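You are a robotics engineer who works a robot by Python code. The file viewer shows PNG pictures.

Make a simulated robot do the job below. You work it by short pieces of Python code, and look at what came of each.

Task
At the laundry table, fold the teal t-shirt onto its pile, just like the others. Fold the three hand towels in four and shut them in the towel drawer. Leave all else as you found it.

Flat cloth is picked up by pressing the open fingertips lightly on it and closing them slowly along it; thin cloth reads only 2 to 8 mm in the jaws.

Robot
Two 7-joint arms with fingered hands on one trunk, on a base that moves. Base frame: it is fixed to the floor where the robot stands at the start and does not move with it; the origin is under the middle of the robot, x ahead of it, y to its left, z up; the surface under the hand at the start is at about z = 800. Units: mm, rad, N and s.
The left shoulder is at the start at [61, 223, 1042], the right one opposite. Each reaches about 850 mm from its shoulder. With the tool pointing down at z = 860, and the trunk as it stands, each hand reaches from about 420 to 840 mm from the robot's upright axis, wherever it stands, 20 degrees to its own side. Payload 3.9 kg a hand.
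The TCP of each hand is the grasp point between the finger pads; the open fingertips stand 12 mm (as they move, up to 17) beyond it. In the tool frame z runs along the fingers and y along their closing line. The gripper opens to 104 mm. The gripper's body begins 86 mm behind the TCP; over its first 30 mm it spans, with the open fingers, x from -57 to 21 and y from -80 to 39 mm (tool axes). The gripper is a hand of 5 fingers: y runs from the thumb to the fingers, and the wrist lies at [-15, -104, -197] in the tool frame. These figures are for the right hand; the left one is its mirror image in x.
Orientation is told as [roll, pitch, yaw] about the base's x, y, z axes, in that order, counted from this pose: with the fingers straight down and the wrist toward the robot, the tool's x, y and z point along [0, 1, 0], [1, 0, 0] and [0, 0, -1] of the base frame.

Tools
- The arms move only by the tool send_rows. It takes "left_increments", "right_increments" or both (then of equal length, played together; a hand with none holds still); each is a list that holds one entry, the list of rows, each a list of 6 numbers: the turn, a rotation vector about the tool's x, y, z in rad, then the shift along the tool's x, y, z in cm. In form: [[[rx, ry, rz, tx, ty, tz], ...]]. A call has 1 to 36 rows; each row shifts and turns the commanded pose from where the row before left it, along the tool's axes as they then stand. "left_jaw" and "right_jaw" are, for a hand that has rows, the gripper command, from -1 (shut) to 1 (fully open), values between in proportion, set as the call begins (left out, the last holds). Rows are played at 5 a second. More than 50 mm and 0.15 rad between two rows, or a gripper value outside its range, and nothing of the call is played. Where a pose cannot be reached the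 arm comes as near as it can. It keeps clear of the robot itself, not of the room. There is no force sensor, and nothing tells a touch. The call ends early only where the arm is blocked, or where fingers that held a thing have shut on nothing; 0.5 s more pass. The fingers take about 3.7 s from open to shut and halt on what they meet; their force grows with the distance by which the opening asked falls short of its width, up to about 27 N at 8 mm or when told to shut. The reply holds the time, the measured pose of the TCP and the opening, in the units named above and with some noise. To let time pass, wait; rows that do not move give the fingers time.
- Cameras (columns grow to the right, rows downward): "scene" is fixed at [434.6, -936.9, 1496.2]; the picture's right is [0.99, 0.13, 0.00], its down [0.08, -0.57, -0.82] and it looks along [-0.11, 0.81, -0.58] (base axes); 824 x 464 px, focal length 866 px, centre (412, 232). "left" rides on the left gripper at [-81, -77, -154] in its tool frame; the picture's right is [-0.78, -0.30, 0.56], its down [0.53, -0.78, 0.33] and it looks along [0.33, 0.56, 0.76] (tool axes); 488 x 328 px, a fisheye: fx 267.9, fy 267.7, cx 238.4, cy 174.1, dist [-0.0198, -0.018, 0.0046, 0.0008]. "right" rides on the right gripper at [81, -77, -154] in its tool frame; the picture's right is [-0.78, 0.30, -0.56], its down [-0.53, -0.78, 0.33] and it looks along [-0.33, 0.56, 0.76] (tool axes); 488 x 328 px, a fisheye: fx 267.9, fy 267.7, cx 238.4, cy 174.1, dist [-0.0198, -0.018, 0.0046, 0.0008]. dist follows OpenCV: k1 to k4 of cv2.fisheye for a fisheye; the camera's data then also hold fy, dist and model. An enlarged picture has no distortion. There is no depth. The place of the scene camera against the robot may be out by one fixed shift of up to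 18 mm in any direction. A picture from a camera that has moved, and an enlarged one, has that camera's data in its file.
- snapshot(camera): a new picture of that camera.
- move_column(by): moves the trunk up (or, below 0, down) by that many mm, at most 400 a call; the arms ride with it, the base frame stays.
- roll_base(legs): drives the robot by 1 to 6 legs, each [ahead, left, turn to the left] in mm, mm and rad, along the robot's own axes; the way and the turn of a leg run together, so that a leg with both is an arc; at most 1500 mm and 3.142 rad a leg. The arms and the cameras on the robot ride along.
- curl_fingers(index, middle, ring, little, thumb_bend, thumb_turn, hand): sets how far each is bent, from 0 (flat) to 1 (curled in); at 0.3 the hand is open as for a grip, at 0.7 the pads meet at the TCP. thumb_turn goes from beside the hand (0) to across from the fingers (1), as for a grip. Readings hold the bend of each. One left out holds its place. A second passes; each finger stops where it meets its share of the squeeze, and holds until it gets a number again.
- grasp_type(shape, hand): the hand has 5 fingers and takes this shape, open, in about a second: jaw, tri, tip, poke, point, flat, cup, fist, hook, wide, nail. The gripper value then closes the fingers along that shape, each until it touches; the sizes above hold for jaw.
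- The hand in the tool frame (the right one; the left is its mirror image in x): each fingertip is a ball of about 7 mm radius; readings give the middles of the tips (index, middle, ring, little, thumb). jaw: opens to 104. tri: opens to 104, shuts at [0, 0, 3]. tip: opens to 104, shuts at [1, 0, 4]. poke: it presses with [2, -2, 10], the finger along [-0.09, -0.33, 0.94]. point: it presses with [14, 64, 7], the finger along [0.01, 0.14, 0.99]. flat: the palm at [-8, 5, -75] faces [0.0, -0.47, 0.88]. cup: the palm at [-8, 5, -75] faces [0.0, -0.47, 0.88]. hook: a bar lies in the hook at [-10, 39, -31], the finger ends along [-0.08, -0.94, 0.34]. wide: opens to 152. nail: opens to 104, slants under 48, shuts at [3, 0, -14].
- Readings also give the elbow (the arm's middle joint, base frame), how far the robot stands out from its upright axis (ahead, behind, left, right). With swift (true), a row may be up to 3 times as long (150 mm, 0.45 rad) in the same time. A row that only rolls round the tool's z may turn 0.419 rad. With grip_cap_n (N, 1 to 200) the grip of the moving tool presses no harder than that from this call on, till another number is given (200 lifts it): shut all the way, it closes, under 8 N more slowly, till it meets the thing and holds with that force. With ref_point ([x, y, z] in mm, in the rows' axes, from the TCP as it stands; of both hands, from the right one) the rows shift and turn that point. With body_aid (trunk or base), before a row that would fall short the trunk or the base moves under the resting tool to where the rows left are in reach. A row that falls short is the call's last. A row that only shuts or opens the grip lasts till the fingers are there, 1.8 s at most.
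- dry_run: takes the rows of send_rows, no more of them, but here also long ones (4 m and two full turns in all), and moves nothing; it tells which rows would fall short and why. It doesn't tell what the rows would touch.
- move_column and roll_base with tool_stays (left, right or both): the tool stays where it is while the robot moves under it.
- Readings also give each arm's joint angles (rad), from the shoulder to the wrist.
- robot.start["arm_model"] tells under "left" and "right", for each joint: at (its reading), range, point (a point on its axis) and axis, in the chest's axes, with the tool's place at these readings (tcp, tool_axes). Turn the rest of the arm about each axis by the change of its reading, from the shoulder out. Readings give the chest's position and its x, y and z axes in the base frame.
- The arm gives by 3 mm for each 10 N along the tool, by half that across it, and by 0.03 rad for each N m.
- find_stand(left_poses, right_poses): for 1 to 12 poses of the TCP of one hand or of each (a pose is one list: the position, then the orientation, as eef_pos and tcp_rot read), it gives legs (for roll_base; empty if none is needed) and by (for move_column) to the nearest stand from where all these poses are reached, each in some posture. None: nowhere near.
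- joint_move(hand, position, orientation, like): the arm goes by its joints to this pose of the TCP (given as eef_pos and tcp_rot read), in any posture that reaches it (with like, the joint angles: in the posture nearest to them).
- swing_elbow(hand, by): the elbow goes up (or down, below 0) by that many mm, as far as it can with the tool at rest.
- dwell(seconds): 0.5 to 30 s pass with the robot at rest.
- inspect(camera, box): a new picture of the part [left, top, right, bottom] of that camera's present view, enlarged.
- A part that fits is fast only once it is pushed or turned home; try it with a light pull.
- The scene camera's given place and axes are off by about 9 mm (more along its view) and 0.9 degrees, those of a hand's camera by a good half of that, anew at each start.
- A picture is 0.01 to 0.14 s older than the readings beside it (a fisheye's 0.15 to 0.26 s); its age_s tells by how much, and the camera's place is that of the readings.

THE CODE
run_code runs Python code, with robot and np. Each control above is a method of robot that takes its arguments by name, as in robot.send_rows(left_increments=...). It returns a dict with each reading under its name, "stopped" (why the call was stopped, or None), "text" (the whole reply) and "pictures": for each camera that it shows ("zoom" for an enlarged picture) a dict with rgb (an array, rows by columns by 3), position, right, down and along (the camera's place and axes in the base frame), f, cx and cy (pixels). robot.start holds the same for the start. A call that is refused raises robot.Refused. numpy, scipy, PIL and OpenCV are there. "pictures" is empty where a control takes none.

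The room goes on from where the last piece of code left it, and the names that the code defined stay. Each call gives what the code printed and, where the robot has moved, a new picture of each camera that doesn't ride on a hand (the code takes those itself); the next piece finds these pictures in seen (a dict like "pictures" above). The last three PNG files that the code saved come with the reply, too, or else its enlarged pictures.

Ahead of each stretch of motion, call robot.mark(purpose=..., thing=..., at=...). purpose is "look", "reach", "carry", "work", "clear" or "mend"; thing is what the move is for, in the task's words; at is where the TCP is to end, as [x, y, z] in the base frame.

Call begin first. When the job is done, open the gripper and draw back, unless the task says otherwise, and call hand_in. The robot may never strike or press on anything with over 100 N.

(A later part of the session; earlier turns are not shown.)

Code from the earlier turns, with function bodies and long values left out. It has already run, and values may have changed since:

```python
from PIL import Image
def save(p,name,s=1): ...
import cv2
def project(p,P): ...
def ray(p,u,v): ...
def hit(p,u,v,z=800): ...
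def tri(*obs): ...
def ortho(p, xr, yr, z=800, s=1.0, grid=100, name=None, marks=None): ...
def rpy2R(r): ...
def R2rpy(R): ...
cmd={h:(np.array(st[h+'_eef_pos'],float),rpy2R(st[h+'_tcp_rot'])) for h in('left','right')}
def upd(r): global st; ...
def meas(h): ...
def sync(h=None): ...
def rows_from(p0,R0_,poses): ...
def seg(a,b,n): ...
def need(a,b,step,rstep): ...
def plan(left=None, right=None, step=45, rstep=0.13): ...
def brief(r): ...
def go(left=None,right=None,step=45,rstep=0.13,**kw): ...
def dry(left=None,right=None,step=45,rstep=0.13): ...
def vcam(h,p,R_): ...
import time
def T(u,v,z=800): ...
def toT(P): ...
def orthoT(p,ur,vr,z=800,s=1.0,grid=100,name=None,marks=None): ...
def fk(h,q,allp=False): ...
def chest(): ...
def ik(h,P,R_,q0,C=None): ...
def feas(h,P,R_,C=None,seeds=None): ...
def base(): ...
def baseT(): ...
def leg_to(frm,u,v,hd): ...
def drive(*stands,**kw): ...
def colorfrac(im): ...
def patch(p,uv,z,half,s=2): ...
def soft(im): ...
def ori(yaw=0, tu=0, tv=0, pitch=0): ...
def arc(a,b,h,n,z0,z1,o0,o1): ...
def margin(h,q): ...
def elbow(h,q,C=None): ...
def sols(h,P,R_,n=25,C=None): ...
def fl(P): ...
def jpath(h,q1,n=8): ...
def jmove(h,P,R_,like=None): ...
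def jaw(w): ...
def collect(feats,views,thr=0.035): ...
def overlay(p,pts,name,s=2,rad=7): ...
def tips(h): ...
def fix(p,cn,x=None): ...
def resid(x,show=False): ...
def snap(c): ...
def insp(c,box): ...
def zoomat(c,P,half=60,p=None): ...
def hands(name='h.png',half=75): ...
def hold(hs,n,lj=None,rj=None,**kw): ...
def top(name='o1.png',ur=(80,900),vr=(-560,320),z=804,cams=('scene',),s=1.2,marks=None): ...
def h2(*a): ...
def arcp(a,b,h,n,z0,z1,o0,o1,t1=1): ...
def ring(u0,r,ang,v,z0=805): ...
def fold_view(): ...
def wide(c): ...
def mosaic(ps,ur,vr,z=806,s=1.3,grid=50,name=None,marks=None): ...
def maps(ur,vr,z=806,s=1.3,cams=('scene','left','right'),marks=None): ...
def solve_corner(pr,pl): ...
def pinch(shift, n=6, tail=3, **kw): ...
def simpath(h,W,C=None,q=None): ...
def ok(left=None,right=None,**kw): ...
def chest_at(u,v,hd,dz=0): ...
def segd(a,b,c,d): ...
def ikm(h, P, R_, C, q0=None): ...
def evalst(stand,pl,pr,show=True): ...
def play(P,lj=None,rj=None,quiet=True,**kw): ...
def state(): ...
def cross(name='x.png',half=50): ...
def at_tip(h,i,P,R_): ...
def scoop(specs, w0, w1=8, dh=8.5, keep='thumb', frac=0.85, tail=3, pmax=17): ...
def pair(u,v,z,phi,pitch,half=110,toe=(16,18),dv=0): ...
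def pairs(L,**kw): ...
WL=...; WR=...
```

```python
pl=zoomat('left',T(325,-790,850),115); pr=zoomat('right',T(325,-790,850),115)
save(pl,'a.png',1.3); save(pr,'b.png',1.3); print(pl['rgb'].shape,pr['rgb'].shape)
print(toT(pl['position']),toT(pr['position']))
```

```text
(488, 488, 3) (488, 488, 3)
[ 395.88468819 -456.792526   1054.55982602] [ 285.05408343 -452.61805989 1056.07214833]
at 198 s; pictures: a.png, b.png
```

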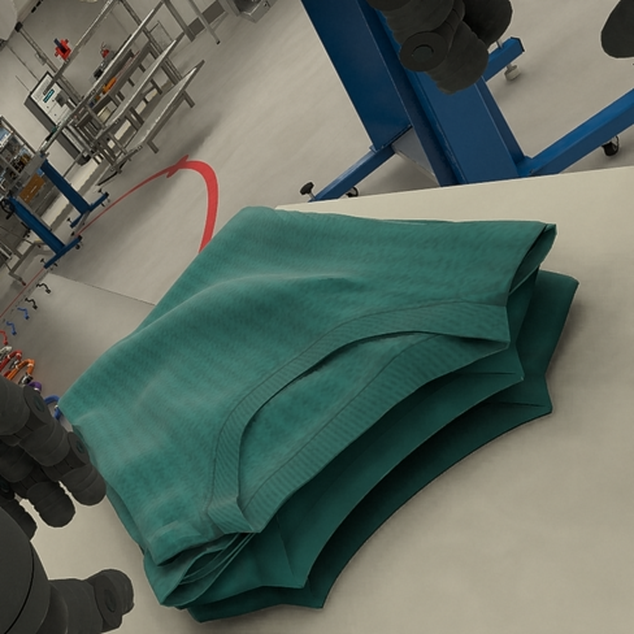

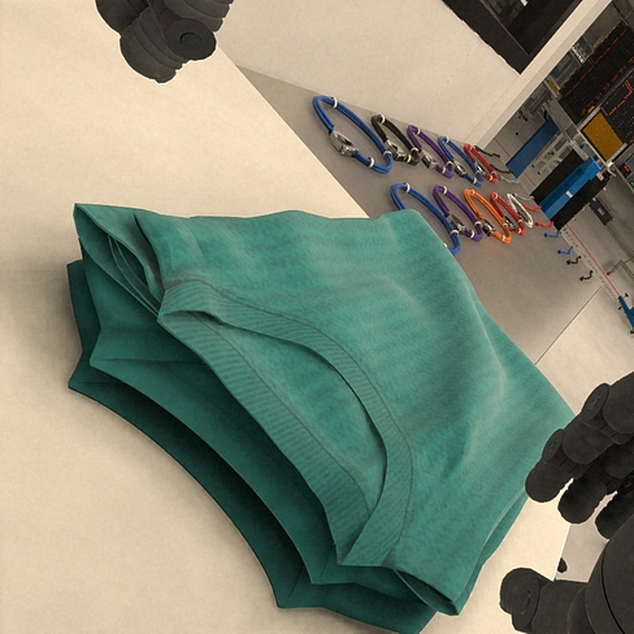

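```python
def tr2(a,b,k=1.3): X,e=tri((pl,a[0]/k,a[1]/k),(pr,b[0]/k,b[1]/k)); return toT(X).round(),e
for n_,a,b in [('collar near',(509,342),(339,564)),('collar far',(258,533),(158,320)),('sh near',(556,226),(458,614)),('sh far',(165,604),(76,205)),('2nd collar near',(523,380),(311,583)),('2nd collar far',(305,587),(90,362)),('3rd near',(552,413),(278,607)),('3rd far',(322,607),(69,386)),('fold far',(60,402),(412,210)),('neck',(297,375),(345,377))]:
    print(n_,*tr2(a,b))
from scipy import ndimage as ndi
def sweep(pa,pb,ur,vr,zs,s=1.0,win=7):
    sc=[]
    for z in zs:
        A=orthoT(pa,ur,vr,z=z,s=s,grid=None).astype(float).mean(-1); B=orthoT(pb,ur,vr,z=z,s=s,grid=None).astype(float).mean(-1)
        A=np.log(A+5); B=np.log(B+5)
        A=ndi.gaussian_filter(A,0.8)-ndi.gaussian_filter(A,5); B=ndi.gaussian_filter(B,0.8)-ndi.gaussian_filter(B,5)
        g=lambda x:ndi.gaussian_filter(x,win)
        sc.append(g(A*B)/np.sqrt(g(A*A)*g(B*B)+1e-12))
    sc=np.array(sc); return np.array(zs)[sc.argmax(0)],sc.max(0)
pl2=zoomat('left',T(325,-850,860),70); pr2=zoomat('right',T(325,-850,860),70)
Z,S=sweep(pl2,pr2,(170,490),(-1020,-620),np.arange(830,905,2.0),s=1.0,win=10)
print('u\\v',list(range(-650,-1001,-35)))
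for u in range(460,185,-30): print(u,[ (int(Z[490-u,-620-v]) if S[490-u,-620-v]>.45 else '  -') for v in range(-650,-1001,-35)])
```

```text
collar near [ 261. -634.  847.] [2.6, 2.6]
collar far [ 401. -655.  857.] [2.0, 2.0]
sh near [ 191. -666.  844.] [1.8, 1.8]
sh far [ 464. -668.  860.] [1.2, 1.2]
2nd collar near [ 262. -637.  820.] [2.5, 2.5]
2nd collar far [ 406. -638.  826.] [1.6, 1.6]
3rd near [ 264. -628.  800.] [2.2, 2.2]
3rd far [ 408. -638.  805.] [2.2, 2.2]
fold far [ 439. -954.  883.] [1.5, 1.5]
neck [ 328. -680.  891.] [0.0, 0.0]
u\v [-650, -685, -720, -755, -790, -825, -860, -895, -930, -965, -1000]
460 ['  -', '  -', 876, 900, '  -', '  -', '  -', '  -', 846, '  -', '  -']
430 ['  -', 844, 852, 900, '  -', '  -', '  -', '  -', '  -', '  -', '  -']
400 ['  -', '  -', 830, 866, 862, 860, '  -', '  -', '  -', '  -', '  -']
370 ['  -', '  -', '  -', '  -', '  -', '  -', '  -', '  -', '  -', '  -', '  -']
340 ['  -', '  -', '  -', 876, 856, 856, 862, 888, '  -', '  -', '  -']
310 ['  -', 876, 874, '  -', 856, '  -', 888, 884, '  -', '  -', '  -']
280 ['  -', '  -', '  -', '  -', '  -', '  -', 880, '  -', '  -', '  -', '  -']
250 ['  -', '  -', 830, 872, '  -', '  -', '  -', '  -', '  -', '  -', '  -']
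220 ['  -', '  -', 848, 888, 894, '  -', '  -', '  -', '  -', '  -', '  -']
190 ['  -', '  -', 888, 898, '  -', '  -', '  -', '  -', '  -', '  -', '  -']
at 198 s; pictures: 562_zoom.png, 564_zoom.png
```

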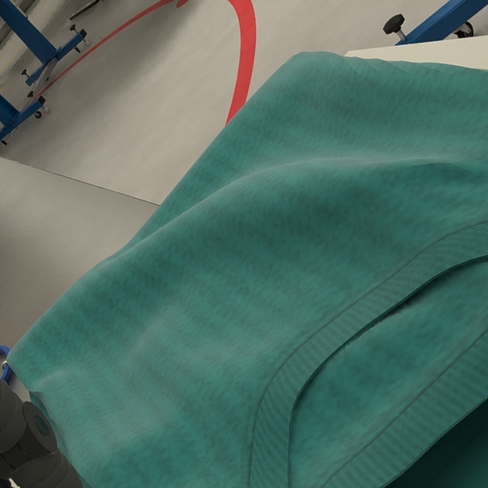

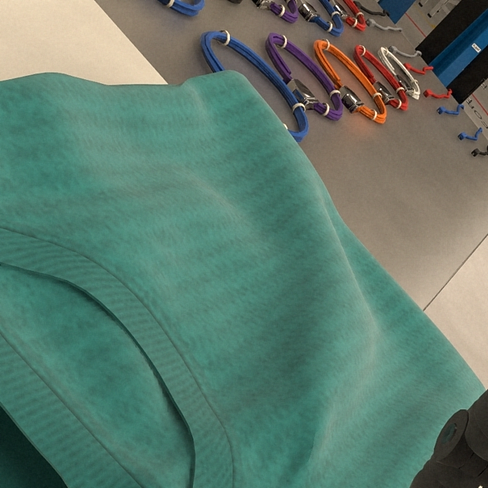

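```python
def flowmap(pa,pb,ur,vr,z0,s=1.5):
    def prep(p):
        A=orthoT(p,ur,vr,z=z0,s=s,grid=None).astype(float).mean(-1); A=np.log(A+5)
        A=ndi.gaussian_filter(A,1.0)-ndi.gaussian_filter(A,12); A=A/np.sqrt(ndi.gaussian_filter(A*A,15)+1e-5)
        return np.clip(128+45*A,0,255).astype('uint8')
    A,B=prep(pa),prep(pb)
    d=cv2.DISOpticalFlow_create(cv2.DISOPTICAL_FLOW_PRESET_MEDIUM); d.setFinestScale(0); d.setPatchSize(24); d.setPatchStride(4)
    F=d.calc(A,B,None); H,W=A.shape; r,c=np.mgrid[:H,:W]
    Pa=np.stack([ur[1]-r/s,vr[1]-c/s,np.full(r.shape,z0)],-1); Pb=np.stack([ur[1]-(r+F[...,1])/s,vr[1]-(c+F[...,0])/s,np.full(r.shape,z0)],-1)
    oa,ob=toT(pa['position']),toT(pb['position']); da=Pa-oa; db=Pb-ob
    w=oa-ob; a=(da*da).sum(-1); b=(da*db).sum(-1); c_=(db*db).sum(-1); d_=da@w; e=db@w
    t=(b*e-c_*d_)/(a*c_-b*b); t2=(a*e-b*d_)/(a*c_-b*b); X=oa+da*t[...,None]; Y=ob+db*t2[...,None]
    return (X+Y)/2,np.linalg.norm(X-Y,axis=-1),A,B
pl3=zoomat('left',T(325,-810,860),95); pr3=zoomat('right',T(325,-810,860),95)
X,E,A,B=flowmap(pl3,pr3,(170,490),(-1080,-620),865)
Image.fromarray(np.hstack([A,B])).save('a.png')
P_=X.reshape(-1,3); E_=E.ravel()
print('u\\v',list(range(-650,-1001,-35)))
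for u in range(460,185,-30):
    row=[]
    for v in range(-650,-1001,-35):
        m=(abs(P_[:,0]-u)<8)&(abs(P_[:,1]-v)<8)&(E_<7)
        row.append(int(np.median(P_[m,2])) if m.sum()>30 else '-')
    print(u,row)
```

```text
u\v [-650, -685, -720, -755, -790, -825, -860, -895, -930, -965, -1000]
460 [865, 878, '-', '-', '-', 852, 845, 855, 840, 858, 862]
430 [852, 865, 865, 865, 869, 864, 863, 863, 867, 879, 876]
400 [833, 861, 858, 864, 865, 861, 858, 859, 868, 879, 878]
370 [842, 850, 856, 865, 865, 863, 861, 862, 877, 880, 881]
340 [850, 848, 853, 857, 856, 858, 862, 873, 877, 873, 879]
310 [846, 849, 850, 853, 856, 864, 875, 878, 872, 863, 869]
280 [840, 855, 860, 864, 873, 877, 871, 863, 861, 865, 864]
250 [848, 856, 859, 866, 868, 861, 857, 856, 859, 867, 867]
220 [858, 866, 861, 862, 883, 885, 877, 880, 868, 874, 859]
190 [869, 875, '-', 857, 848, '-', '-', '-', '-', 880, 871]
at 198 s; pictures: a.png
```

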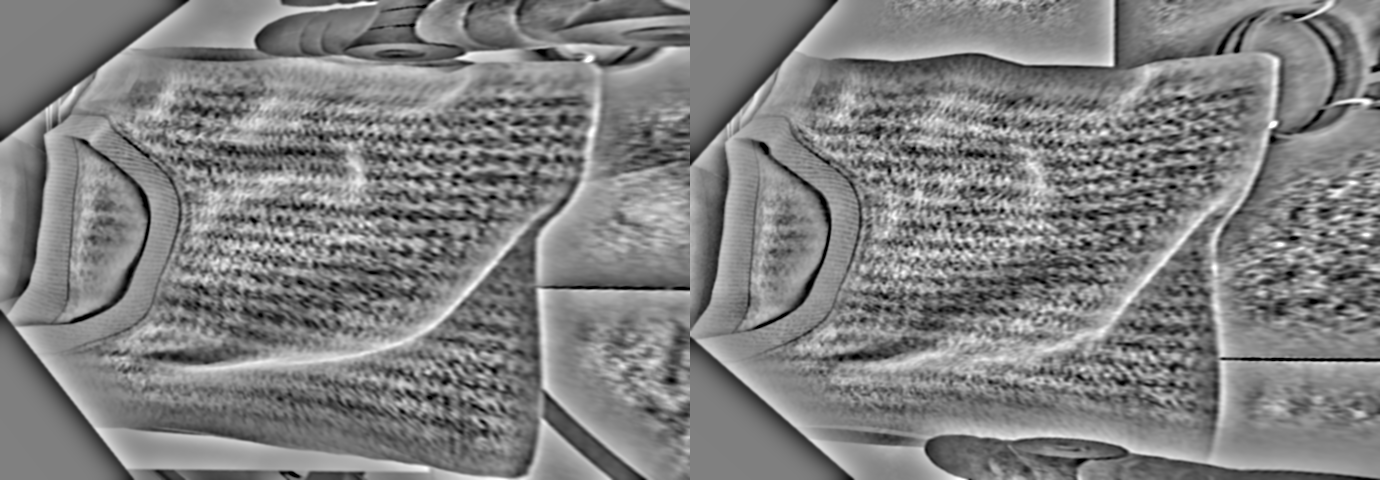

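```python
R1=ori(-100,pitch=-4)
WL=[(T(425,-735,915),ori(-103,pitch=-10)),(T(420,-768,884),R1),(T(420,-768,866),R1),(T(423,-748,866),R1),(T(426,-740,885),R1),(T(440,-640,965),ori(-106,pitch=-20))]
stp=[40,25,7,5,12,40]
print(ok(WL,None,step=stp))
if ok(WL,None,step=stp):
    robot.mark(purpose='work',thing='teal t-shirt',at=fl(WL[3][0]))
    go(WL[:4],None,step=stp[:4],lj=jaw(38)); state()
    save(zoomat('right',T(340,-800,860),100),'a.png',1.5)
```

```text
True
left [422.4, -747.6, 865.1] cmd [423.0, -748.0, 866.0] w 37.6 gap i/m 53.9 54.3 elbow [400.0, -335.0, 1042.0] q [1.74, 0.52, -1.47, 0.78, 1.73, -0.95, -0.36]
right [227.0, -608.3, 960.5] cmd [228.0, -607.3, 960.0] w 23.9 gap i/m 41.5 42.4 elbow [-80.0, -556.0, 1016.0] q [1.65, -0.13, -1.29, 1.58, 0.32, -1.98, 1.31]
at 202 s; pictures: scene, a.png
```

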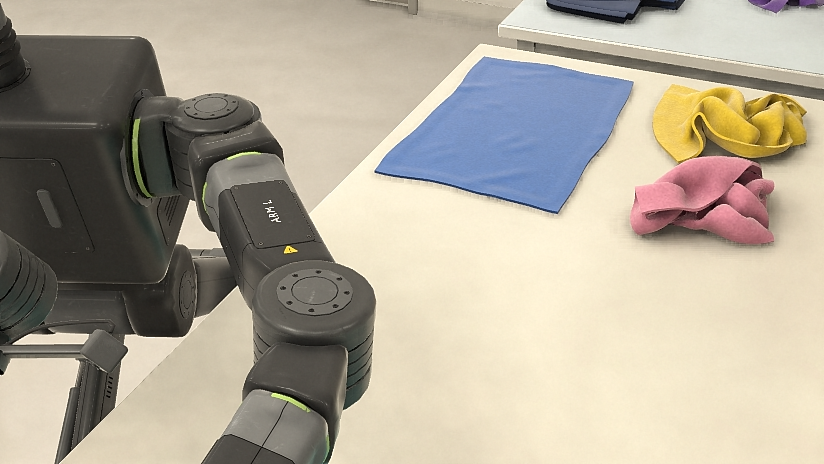

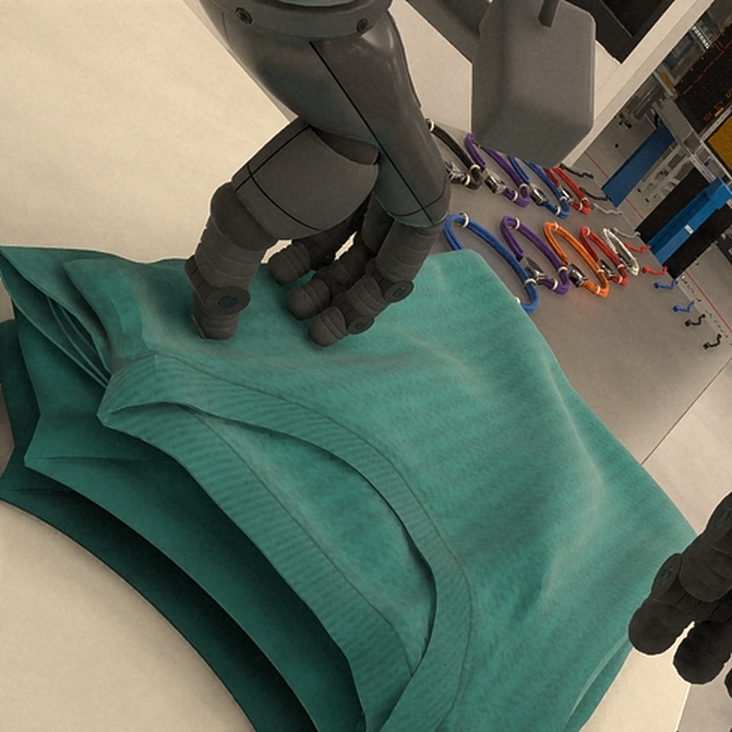

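```python
pr4=zoomat('right',T(325,-810,860),105)
a=orthoT(pr3,(170,500),(-1060,-600),z=860,s=1.6,grid=50); b=orthoT(pr4,(170,500),(-1060,-600),z=860,s=1.6,grid=50)
Image.fromarray(np.hstack([np.array(a),np.array(b)])).save('a.png')
save(snap('left'),'b.png',2)
```

```text
at 202 s; pictures: a.png, b.png
```

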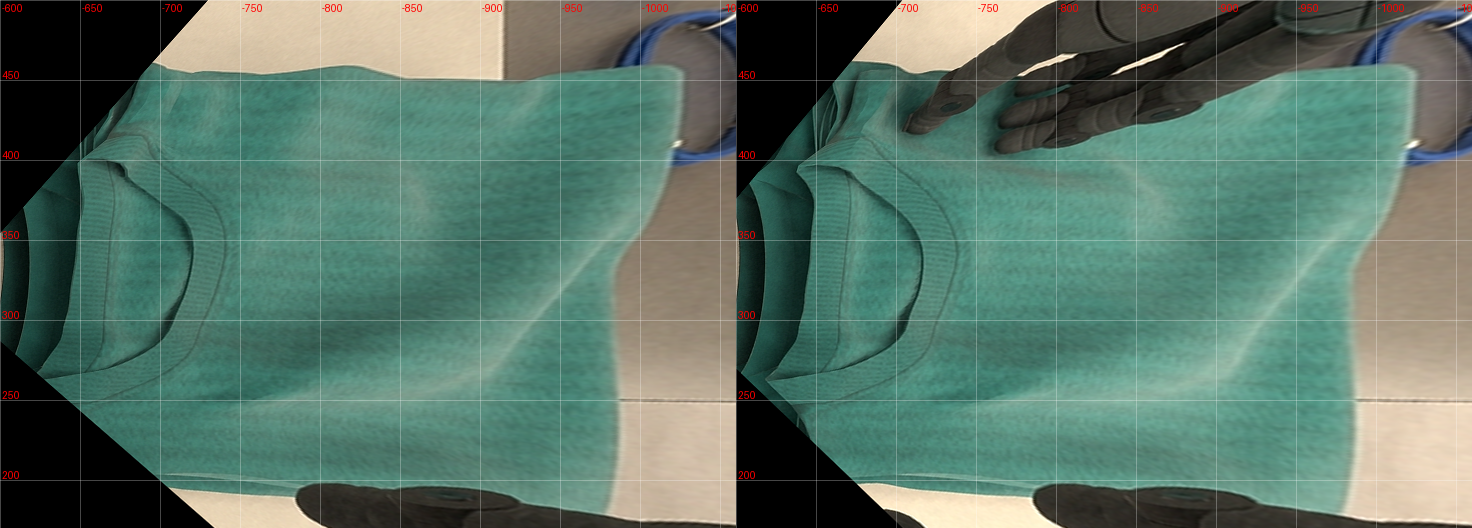

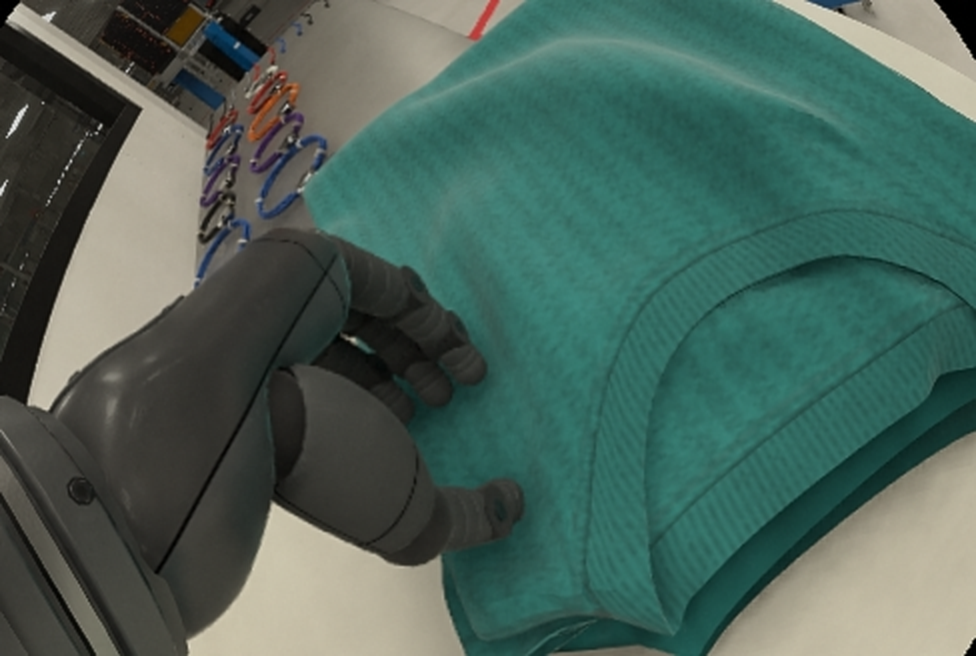

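```python
pl4=zoomat('left',T(320,-870,865),105)
X,E,A,B=flowmap(pl4,pr4,(170,490),(-1080,-700),868)
Image.fromarray(np.hstack([A,B])).save('a.png'); save(pl4,'b.png',1.5)
P_=X.reshape(-1,3); E_=E.ravel()
vs=list(range(-760,-1011,-25)); print('u\\v',vs)
for u in range(460,185,-30):
    row=[]
    for v in vs:
        m=(abs(P_[:,0]-u)<8)&(abs(P_[:,1]-v)<8)&(E_<7)
        row.append(int(np.median(P_[m,2])) if m.sum()>30 else '-')
    print(u,row)
```

```text
u\v [-760, -785, -810, -835, -860, -885, -910, -935, -960, -985, -1010]
460 ['-', 892, 884, '-', '-', 856, 857, 865, 868, 872, 875]
430 [886, 881, 881, 871, 870, 862, 860, 858, 864, 872, 870]
400 [864, 880, 875, 856, 854, 851, 852, 857, 867, 869, 862]
370 [878, 865, 859, 859, 857, 853, 857, 867, 870, 868, 862]
340 [852, 851, 853, 855, 857, 861, 869, 870, 863, 859, 858]
310 [853, 853, 857, 864, 868, 872, 871, 860, 856, 856, 849]
280 [858, 860, 863, 864, 865, 864, 860, 855, 859, 862, 858]
250 ['-', 862, 857, 856, 854, 854, 852, 855, 862, 867, 869]
220 [877, 866, 863, 853, 858, 860, 859, 862, 864, 858, 856]
190 ['-', '-', '-', '-', '-', '-', 875, 868, 867, 862, 854]
at 202 s; pictures: a.png, b.png
```

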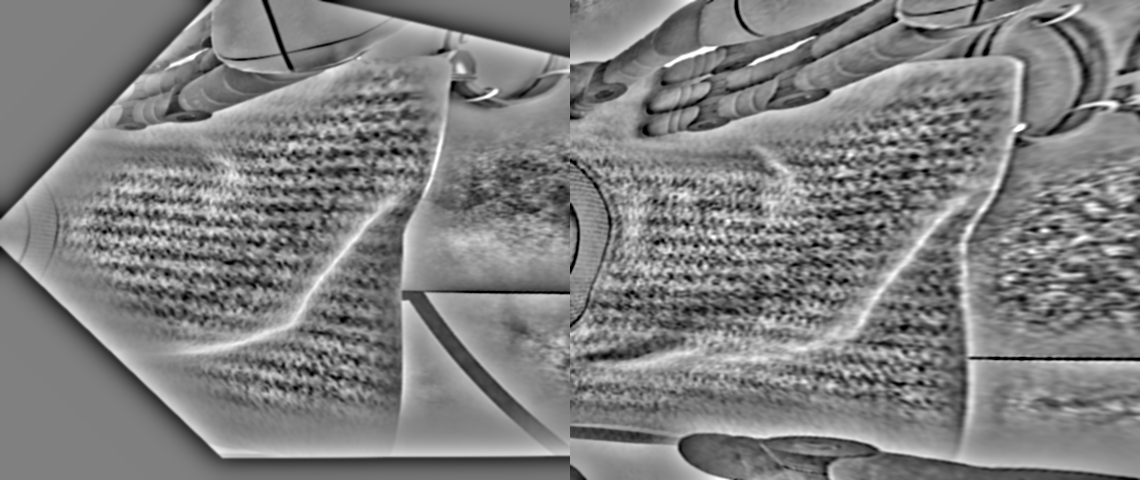

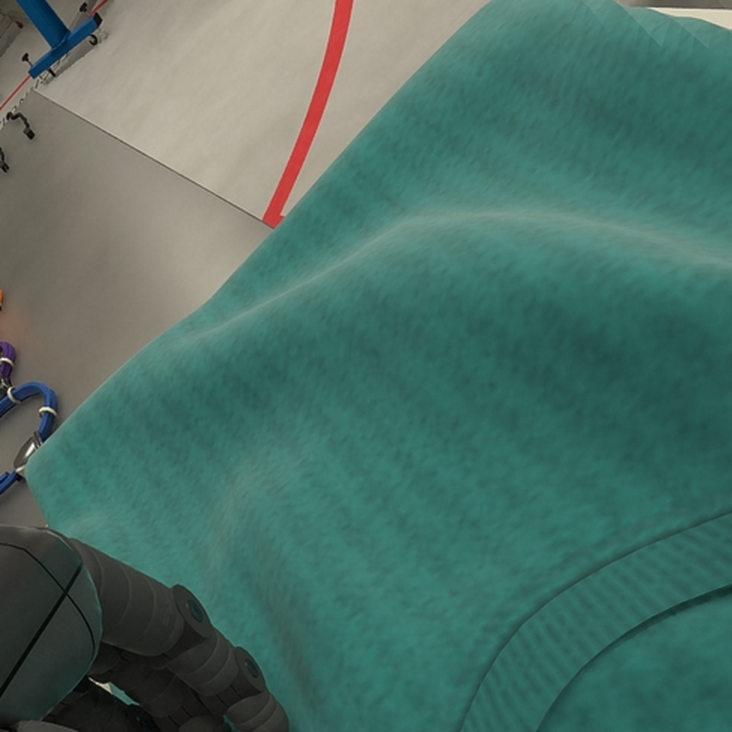

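```python
def RB(x,y,z,yaw=0,pitch=0,b=None):
    # pose given in the robot's own frame
    u,v,hd=baseT() if b is None else b; c,s=np.cos(np.radians(hd)),np.sin(np.radians(hd))
    return (T(u+c*x-s*y,v+s*x+c*y,z),ori(hd+yaw,pitch=pitch))
WL=[(T(426,-742,888),R1),RB(600,225,960,-15,-10),RB(420,230,950,0,-5)]
WR=[(cmd['right'][0]+[0,0,3],cmd['right'][1]),RB(490,-80,965,0,-12),RB(420,-230,950,0,-5)]
print(ok(WL,WR,step=[12,45,45]))
for bu in(-300,-320,-340):
    evalst((bu,505,0),(T(425,725,815),ori(0,pitch=-2)),(T(425,285,815),ori(0,pitch=-2)))
    evalst((bu,505,0),(T(175,725,848),ori(0,tu=55)),(T(175,285,848),ori(0,tu=55)))
```

```text
True
(-300, 505, 0) l e0 m0.74(j3) q4 1.12 elb[50, 881, 1057] r e0 m0.74(j3) q4 1.12 elb[50, 129, 1057] gap 278
(-300, 505, 0) l e0 m0.08(j4) q4 2.44 elb[-90, 1017, 991] r e0 m0.08(j4) q4 2.44 elb[-92, -6, 993] gap 278
(-320, 505, 0) l e0 m0.73(j3) q4 0.98 elb[40, 861, 1055] r e0 m0.73(j3) q4 0.98 elb[39, 149, 1055] gap 278
(-320, 505, 0) l e0 m0.13(j4) q4 2.38 elb[-92, 1009, 1008] r e0 m0.13(j4) q4 2.38 elb[-93, 2, 1010] gap 278
(-340, 505, 0) l e0 m0.72(j3) q4 0.81 elb[30, 837, 1051] r e0 m0.76(j3) q4 0.81 elb[29, 173, 1047] gap 278
(-340, 505, 0) l e0 m0.19(j4) q4 2.33 elb[-102, 1003, 1015] r e0 m0.19(j4) q4 2.33 elb[-106, 6, 1013] gap 278
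at 202 s; pictures: scene
```

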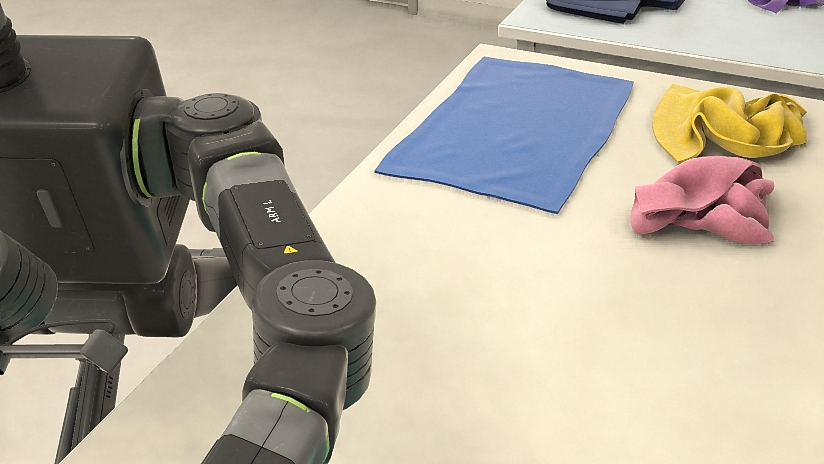

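```python
robot.mark(purpose='clear',thing='teal t-shirt',at=fl(WL[-1][0]))
go(WL,WR,step=[12,45,45],lj=jaw(40),rj=jaw(40)); state(); time.sleep(0.3)
save(zoomat('right',T(325,-810,840),70),'c.png',1.5)
robot.mark(purpose='reach',thing='blue hand towel',at=fl(T(90,735,950)))
drive((-220,150,-34),(-330,505,0)); time.sleep(0.3)
save(snap('left'),'a.png',2); save(snap('right'),'b.png',2)
```

```text
left [291.6, -446.9, 949.3] cmd [293.3, -446.6, 950.0] w 39.1 gap i/m 55.2 55.8 elbow [480.0, -124.0, 1099.0] q [2.17, 1.19, -1.61, 2.44, 1.24, -1.45, 1.27]
right [-134.2, -619.2, 950.1] cmd [-133.4, -618.5, 950.0] w 38.0 gap i/m 55.4 56.0 elbow [-488.0, -513.0, 1060.0] q [1.83, 1.22, -1.24, 2.43, 1.21, -1.54, 1.18]
legs [[-322.54   74.17    0.59]
 [-212.08  311.88    0.59]] -> baseT [-3.266e+02  5.068e+02  1.000e-01] stopped None
at 210 s; pictures: scene, c.png, a.png, b.png
```

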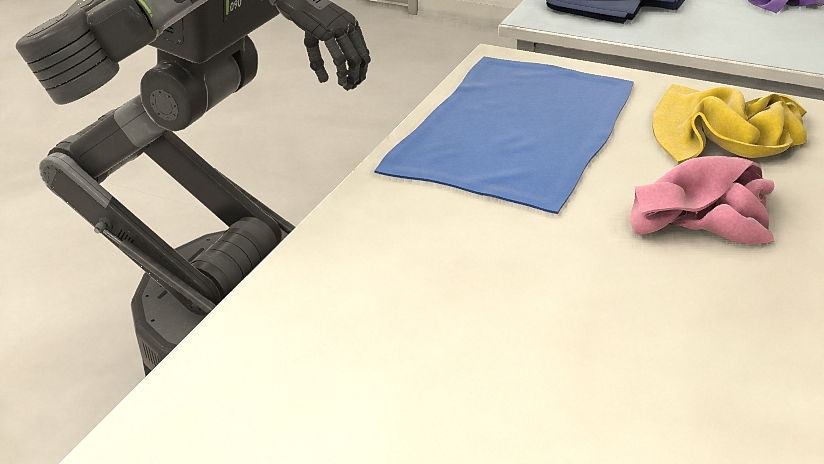

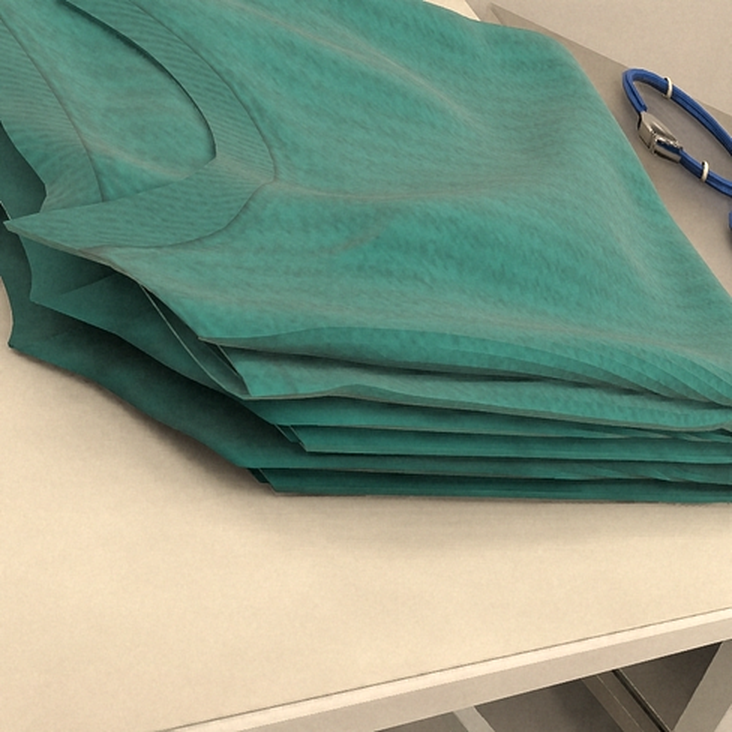

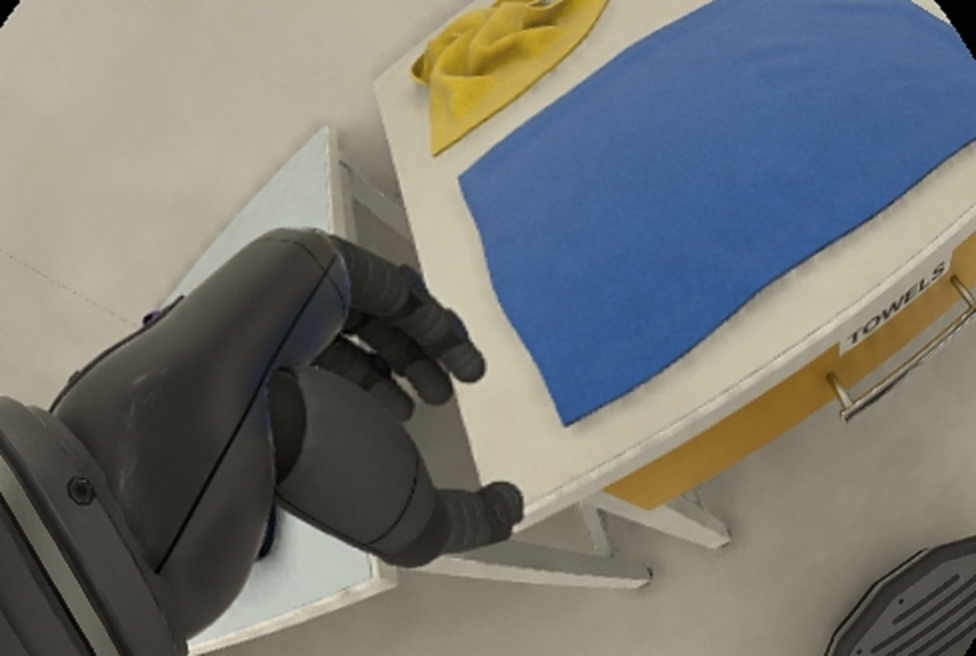

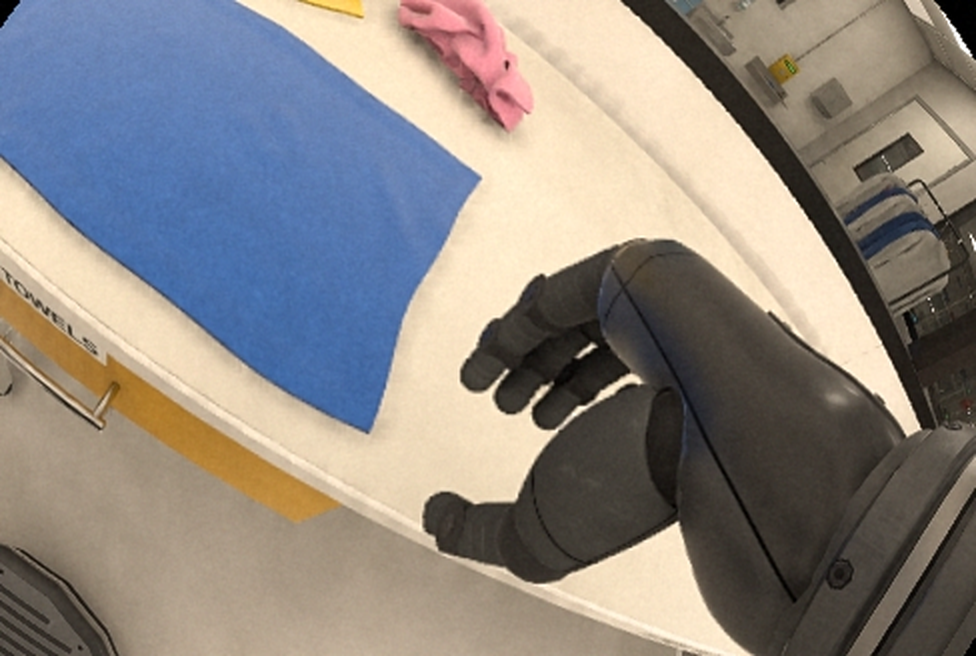

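```python
pl=zoomat('left',T(100,500,700),60); pr=zoomat('right',T(100,500,700),60)
Image.fromarray(np.hstack([pl['rgb'],pr['rgb']]).astype('uint8')).resize((1464,732),Image.LANCZOS).save('a.png')
print(pl['rgb'].shape,pr['rgb'].shape)
fl_,fr_=snap('left'),snap('right')
def hitu(p,x,y,u0):
    D=ray(p,x,y); o=toT(p['position']); d=toT(np.asarray(p['position'])+D)-o; return (o+d*(u0-o[0])/d[0]).round()
print('front corners',hitu(fl_,652/2,510/2,118),hitu(fr_,297/2,522/2,118))
mosaic(wide('left')[::-1],(100,520),(450,820),z=805,s=2,name='b.png'); mosaic(wide('right')[::-1],(100,520),(190,560),z=805,s=2,name='c.png')
```

```text
(488, 488, 3) (488, 488, 3)
front corners [118. 747. 653.] [118. 243. 635.]
at 210 s; pictures: a.png, b.png, c.png
```

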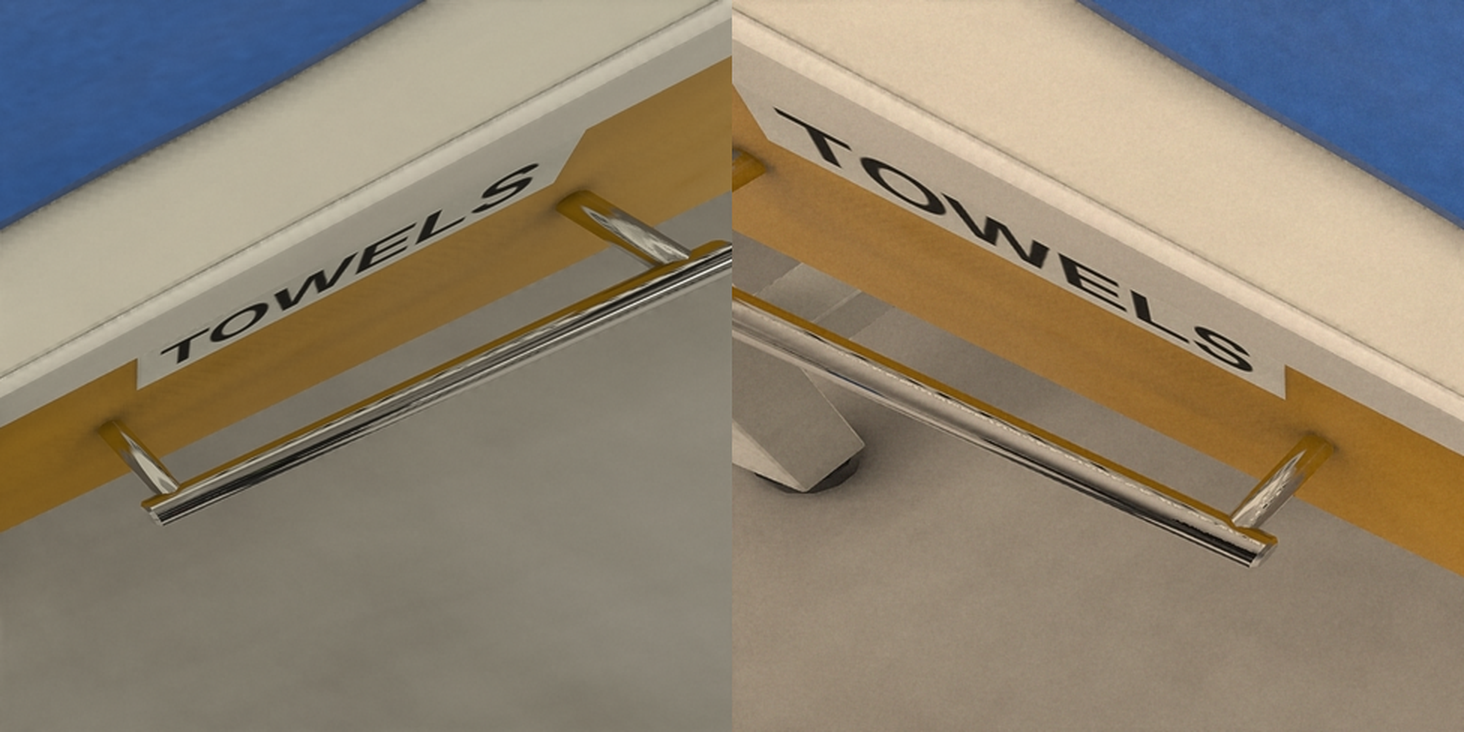

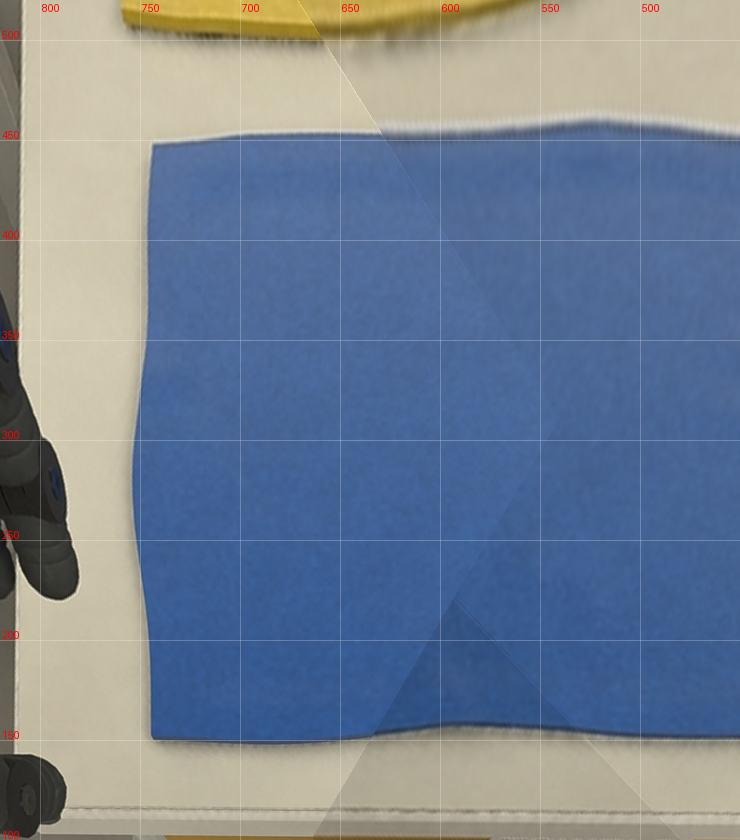

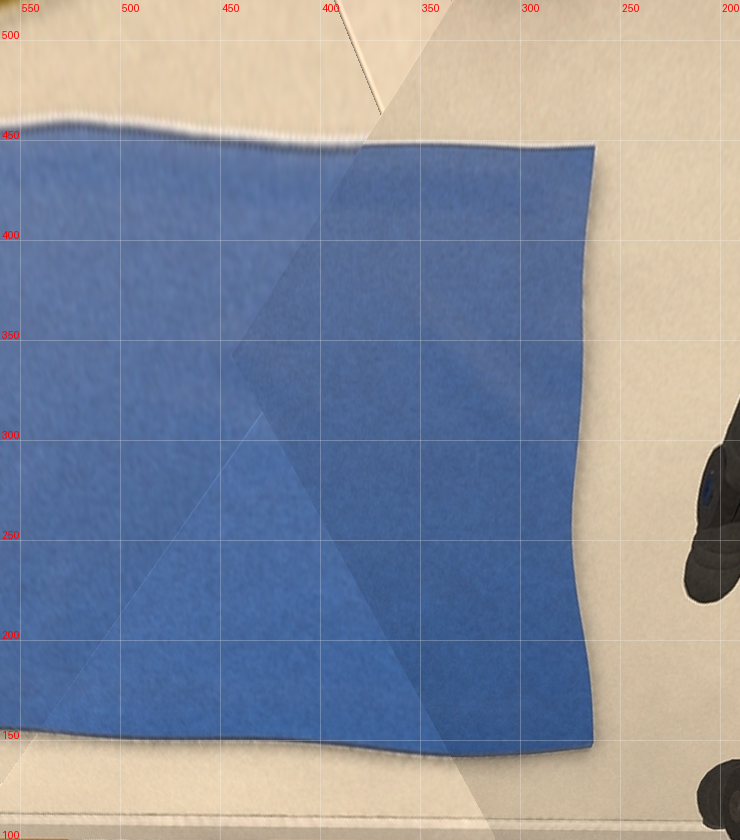

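```python
k=1.5
def tr3(a,b): X,e=tri((pl,a[0]/k,a[1]/k),(pr,(b[0]-732)/k,b[1]/k)); return toT(X).round(1),e
print('label bl',tr3((137,391),(769,141))); print('label br',tr3((553,184),(1285,398)))
print('post L base',tr3((110,430),(752,167))); print('post R base',tr3((578,205),(1318,447)))
pr_b=zoomat('right',T(80,540,700),60); pl_b=zoomat('left',T(80,450,700),60)
Image.fromarray(np.hstack([pl_b['rgb'],pr_b['rgb']]).astype('uint8')).resize((1464,732),Image.LANCZOS).save('a.png')
```

```text
label bl (array([119.9, 559.4, 722.6]), [0.2, 0.2])
label br (array([118.8, 439.7, 723. ]), [0.0, 0.0])
post L base (array([119.5, 569.1, 699.5]), [0.1, 0.1])
post R base (array([116.8, 429.2, 702. ]), [0.2, 0.2])
at 210 s; pictures: a.png
```

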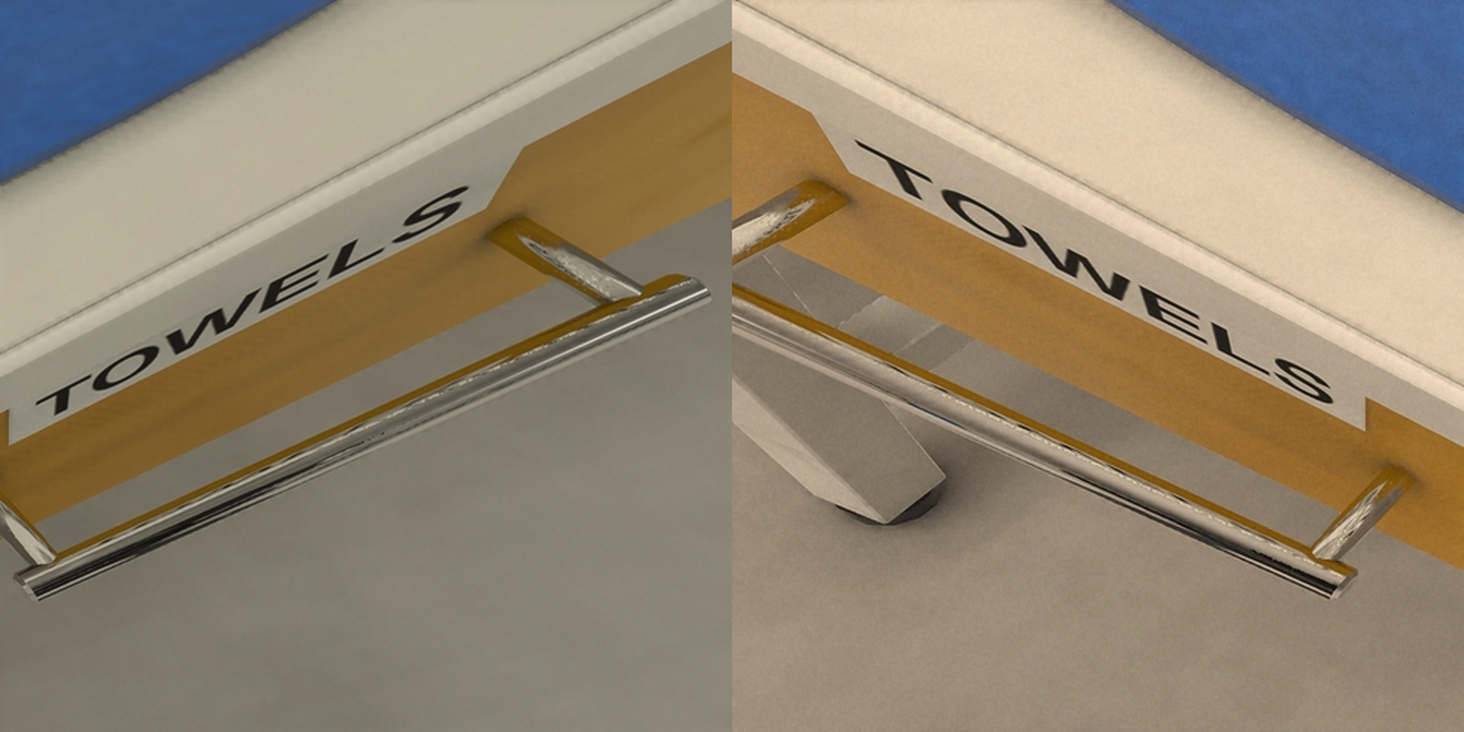

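```python
pl,pr=pl_b,pr_b; print('bar right end',tr3((702,288),(1345,583)))
R0=ori(0,pitch=-2)
WL=[(T(330,715,890),R0),(T(412,709,840),R0),(T(417,709,824),R0),(T(417,709,813.5),R0)]
WR=[(T(330,292,890),R0),(T(411,298,840),R0),(T(416,298,824),R0),(T(416,298,813.5),R0)]
stp=[45,35,12,5]
if ok(WL,WR,step=stp):
    robot.mark(purpose='reach',thing='blue hand towel',at=fl(WR[-1][0]))
    go(WL,WR,step=stp,lj=jaw(36),rj=jaw(36)); state(); hands('a.png',60)
    for h in('left','right'): print([toT(t).round(1).tolist() for t in tips(h)])
    save(zoomat('scene',T(400,500,810),110),'b.png',1.6)
```

```text
bar right end (array([ 84.1, 420.6, 705.8]), [0.5, 0.5])
left [417.3, 709.3, 814.7] cmd [417.0, 709.0, 813.5] w 36.9 gap i/m 49.5 50.6 elbow [34.0, 861.0, 1039.0] q [1.74, 0.48, -1.68, 1.01, 1.2, -0.9, 0.71]
right [416.5, 298.3, 814.8] cmd [416.0, 298.0, 813.5] w 35.3 gap i/m 51.4 52.9 elbow [31.0, 150.0, 1003.0] q [1.61, 0.47, -1.38, 1.01, 1.02, -1.03, 0.62]
[[441.9, 703.3, 811.7], [442.3, 720.3, 811.8], [443.8, 736.8, 816.1], [444.7, 752.6, 827.4], [392.8, 709.8, 811.1]]
[[441.8, 304.0, 811.9], [442.4, 287.4, 811.1], [442.5, 270.8, 815.5], [443.3, 254.8, 828.1], [390.7, 298.9, 810.6]]
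at 214 s; pictures: scene, a.png, b.png
```

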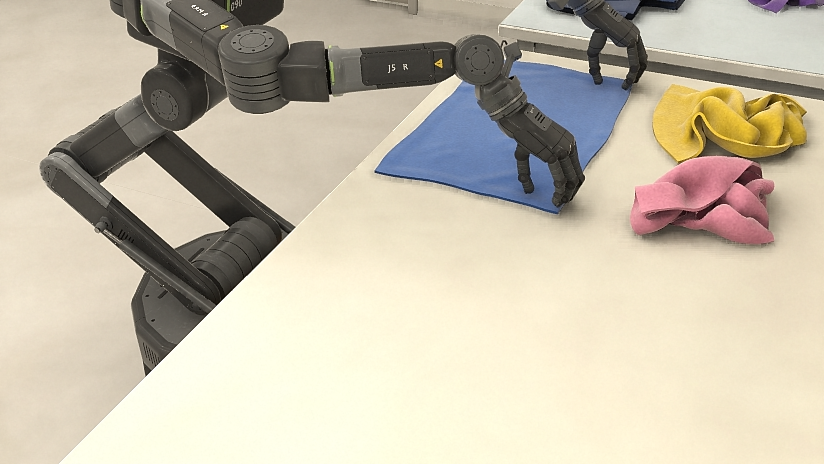

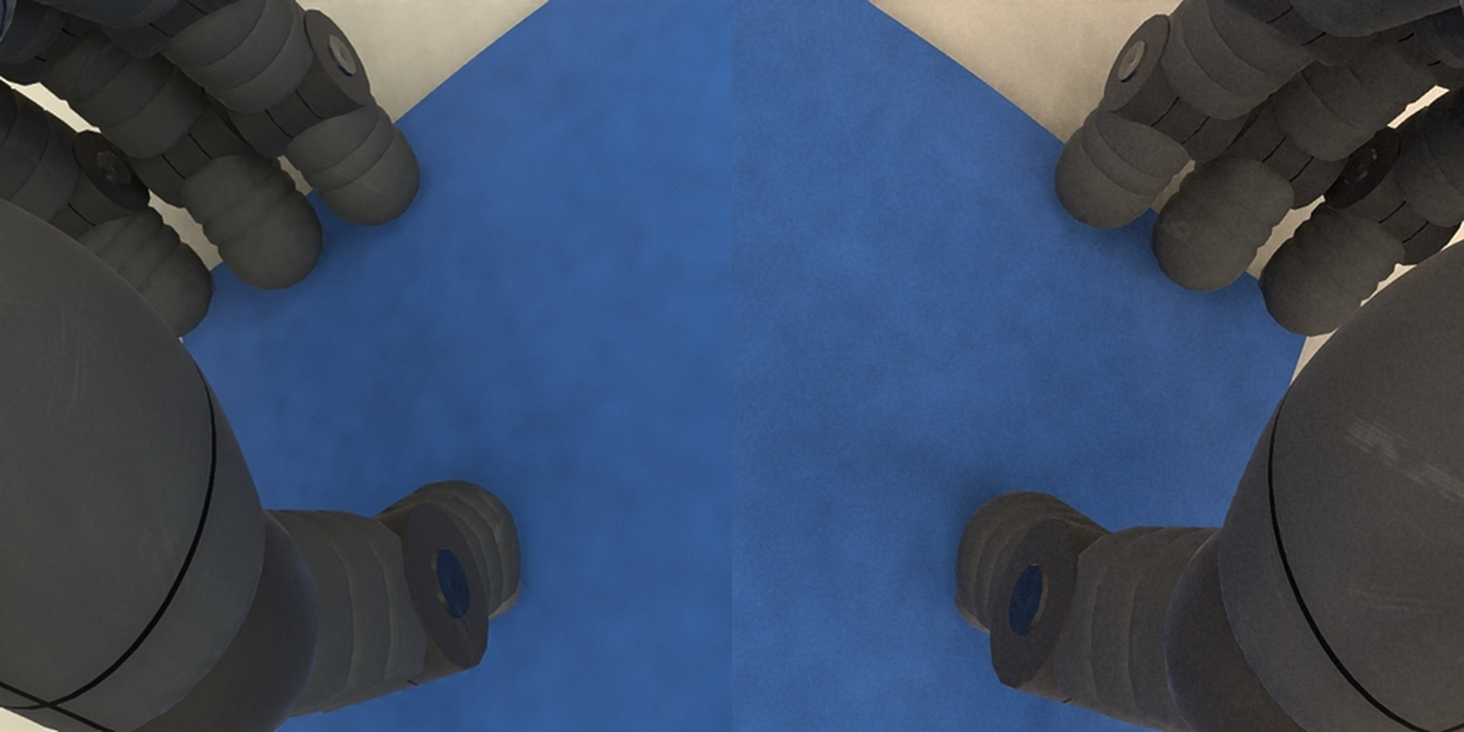

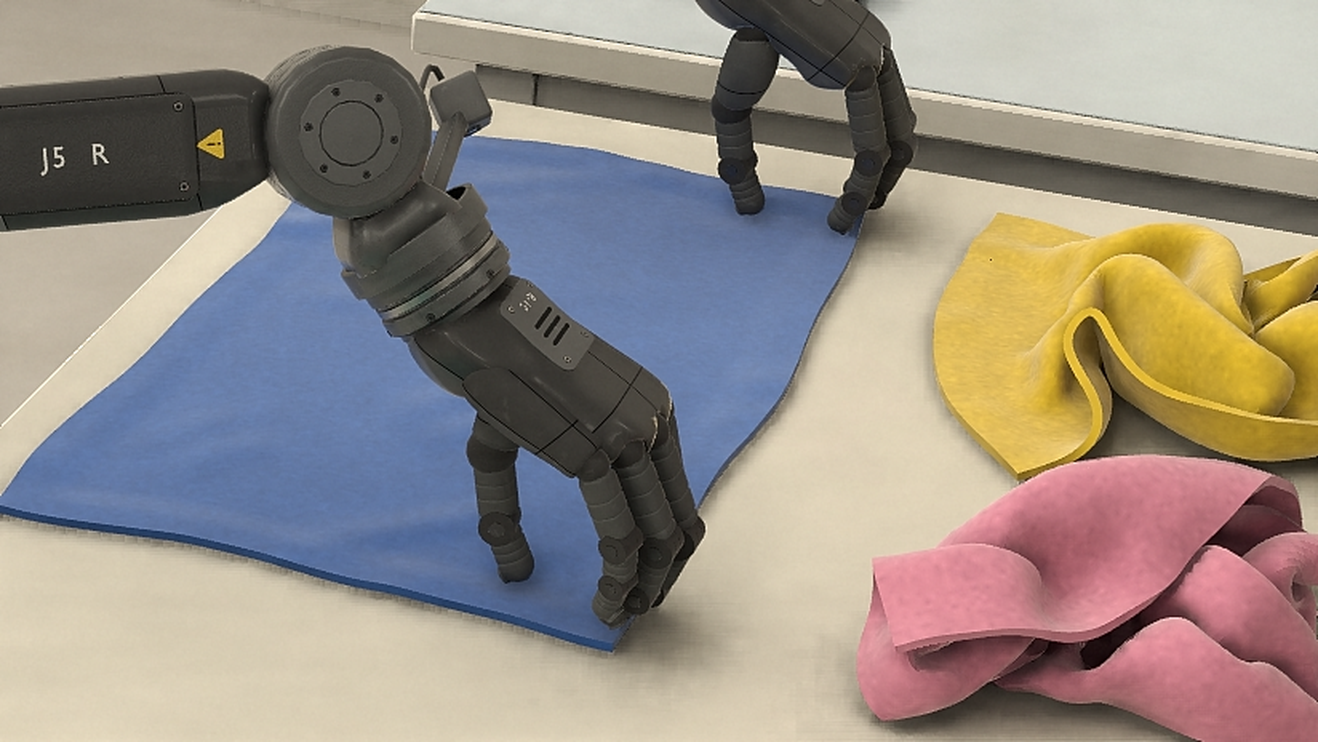

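```python
robot.mark(purpose='work',thing='blue hand towel',at=fl(T(402,298,812.3)))
go([(T(417,709,812.2),R0)],[(T(416,298,812.2),R0)]); 
pinch({'left':-14,'right':-14},n=6,tail=3); state(); hands('a.png',60)
save(zoomat('scene',T(400,500,810),110),'b.png',1.6)
```

```text
left [404.0, 708.4, 815.1] cmd [403.0, 709.0, 812.2] w 0.0 gap i/m 15.2 18.1 elbow [28.0, 873.0, 1045.0] q [1.77, 0.52, -1.72, 1.11, 1.19, -0.9, 0.77]
right [403.0, 298.5, 814.8] cmd [402.0, 298.0, 812.2] w 0.0 gap i/m 13.9 17.6 elbow [25.0, 136.0, 1001.0] q [1.6, 0.52, -1.38, 1.11, 1.0, -1.05, 0.68]
at 216 s; pictures: scene, a.png, b.png
```

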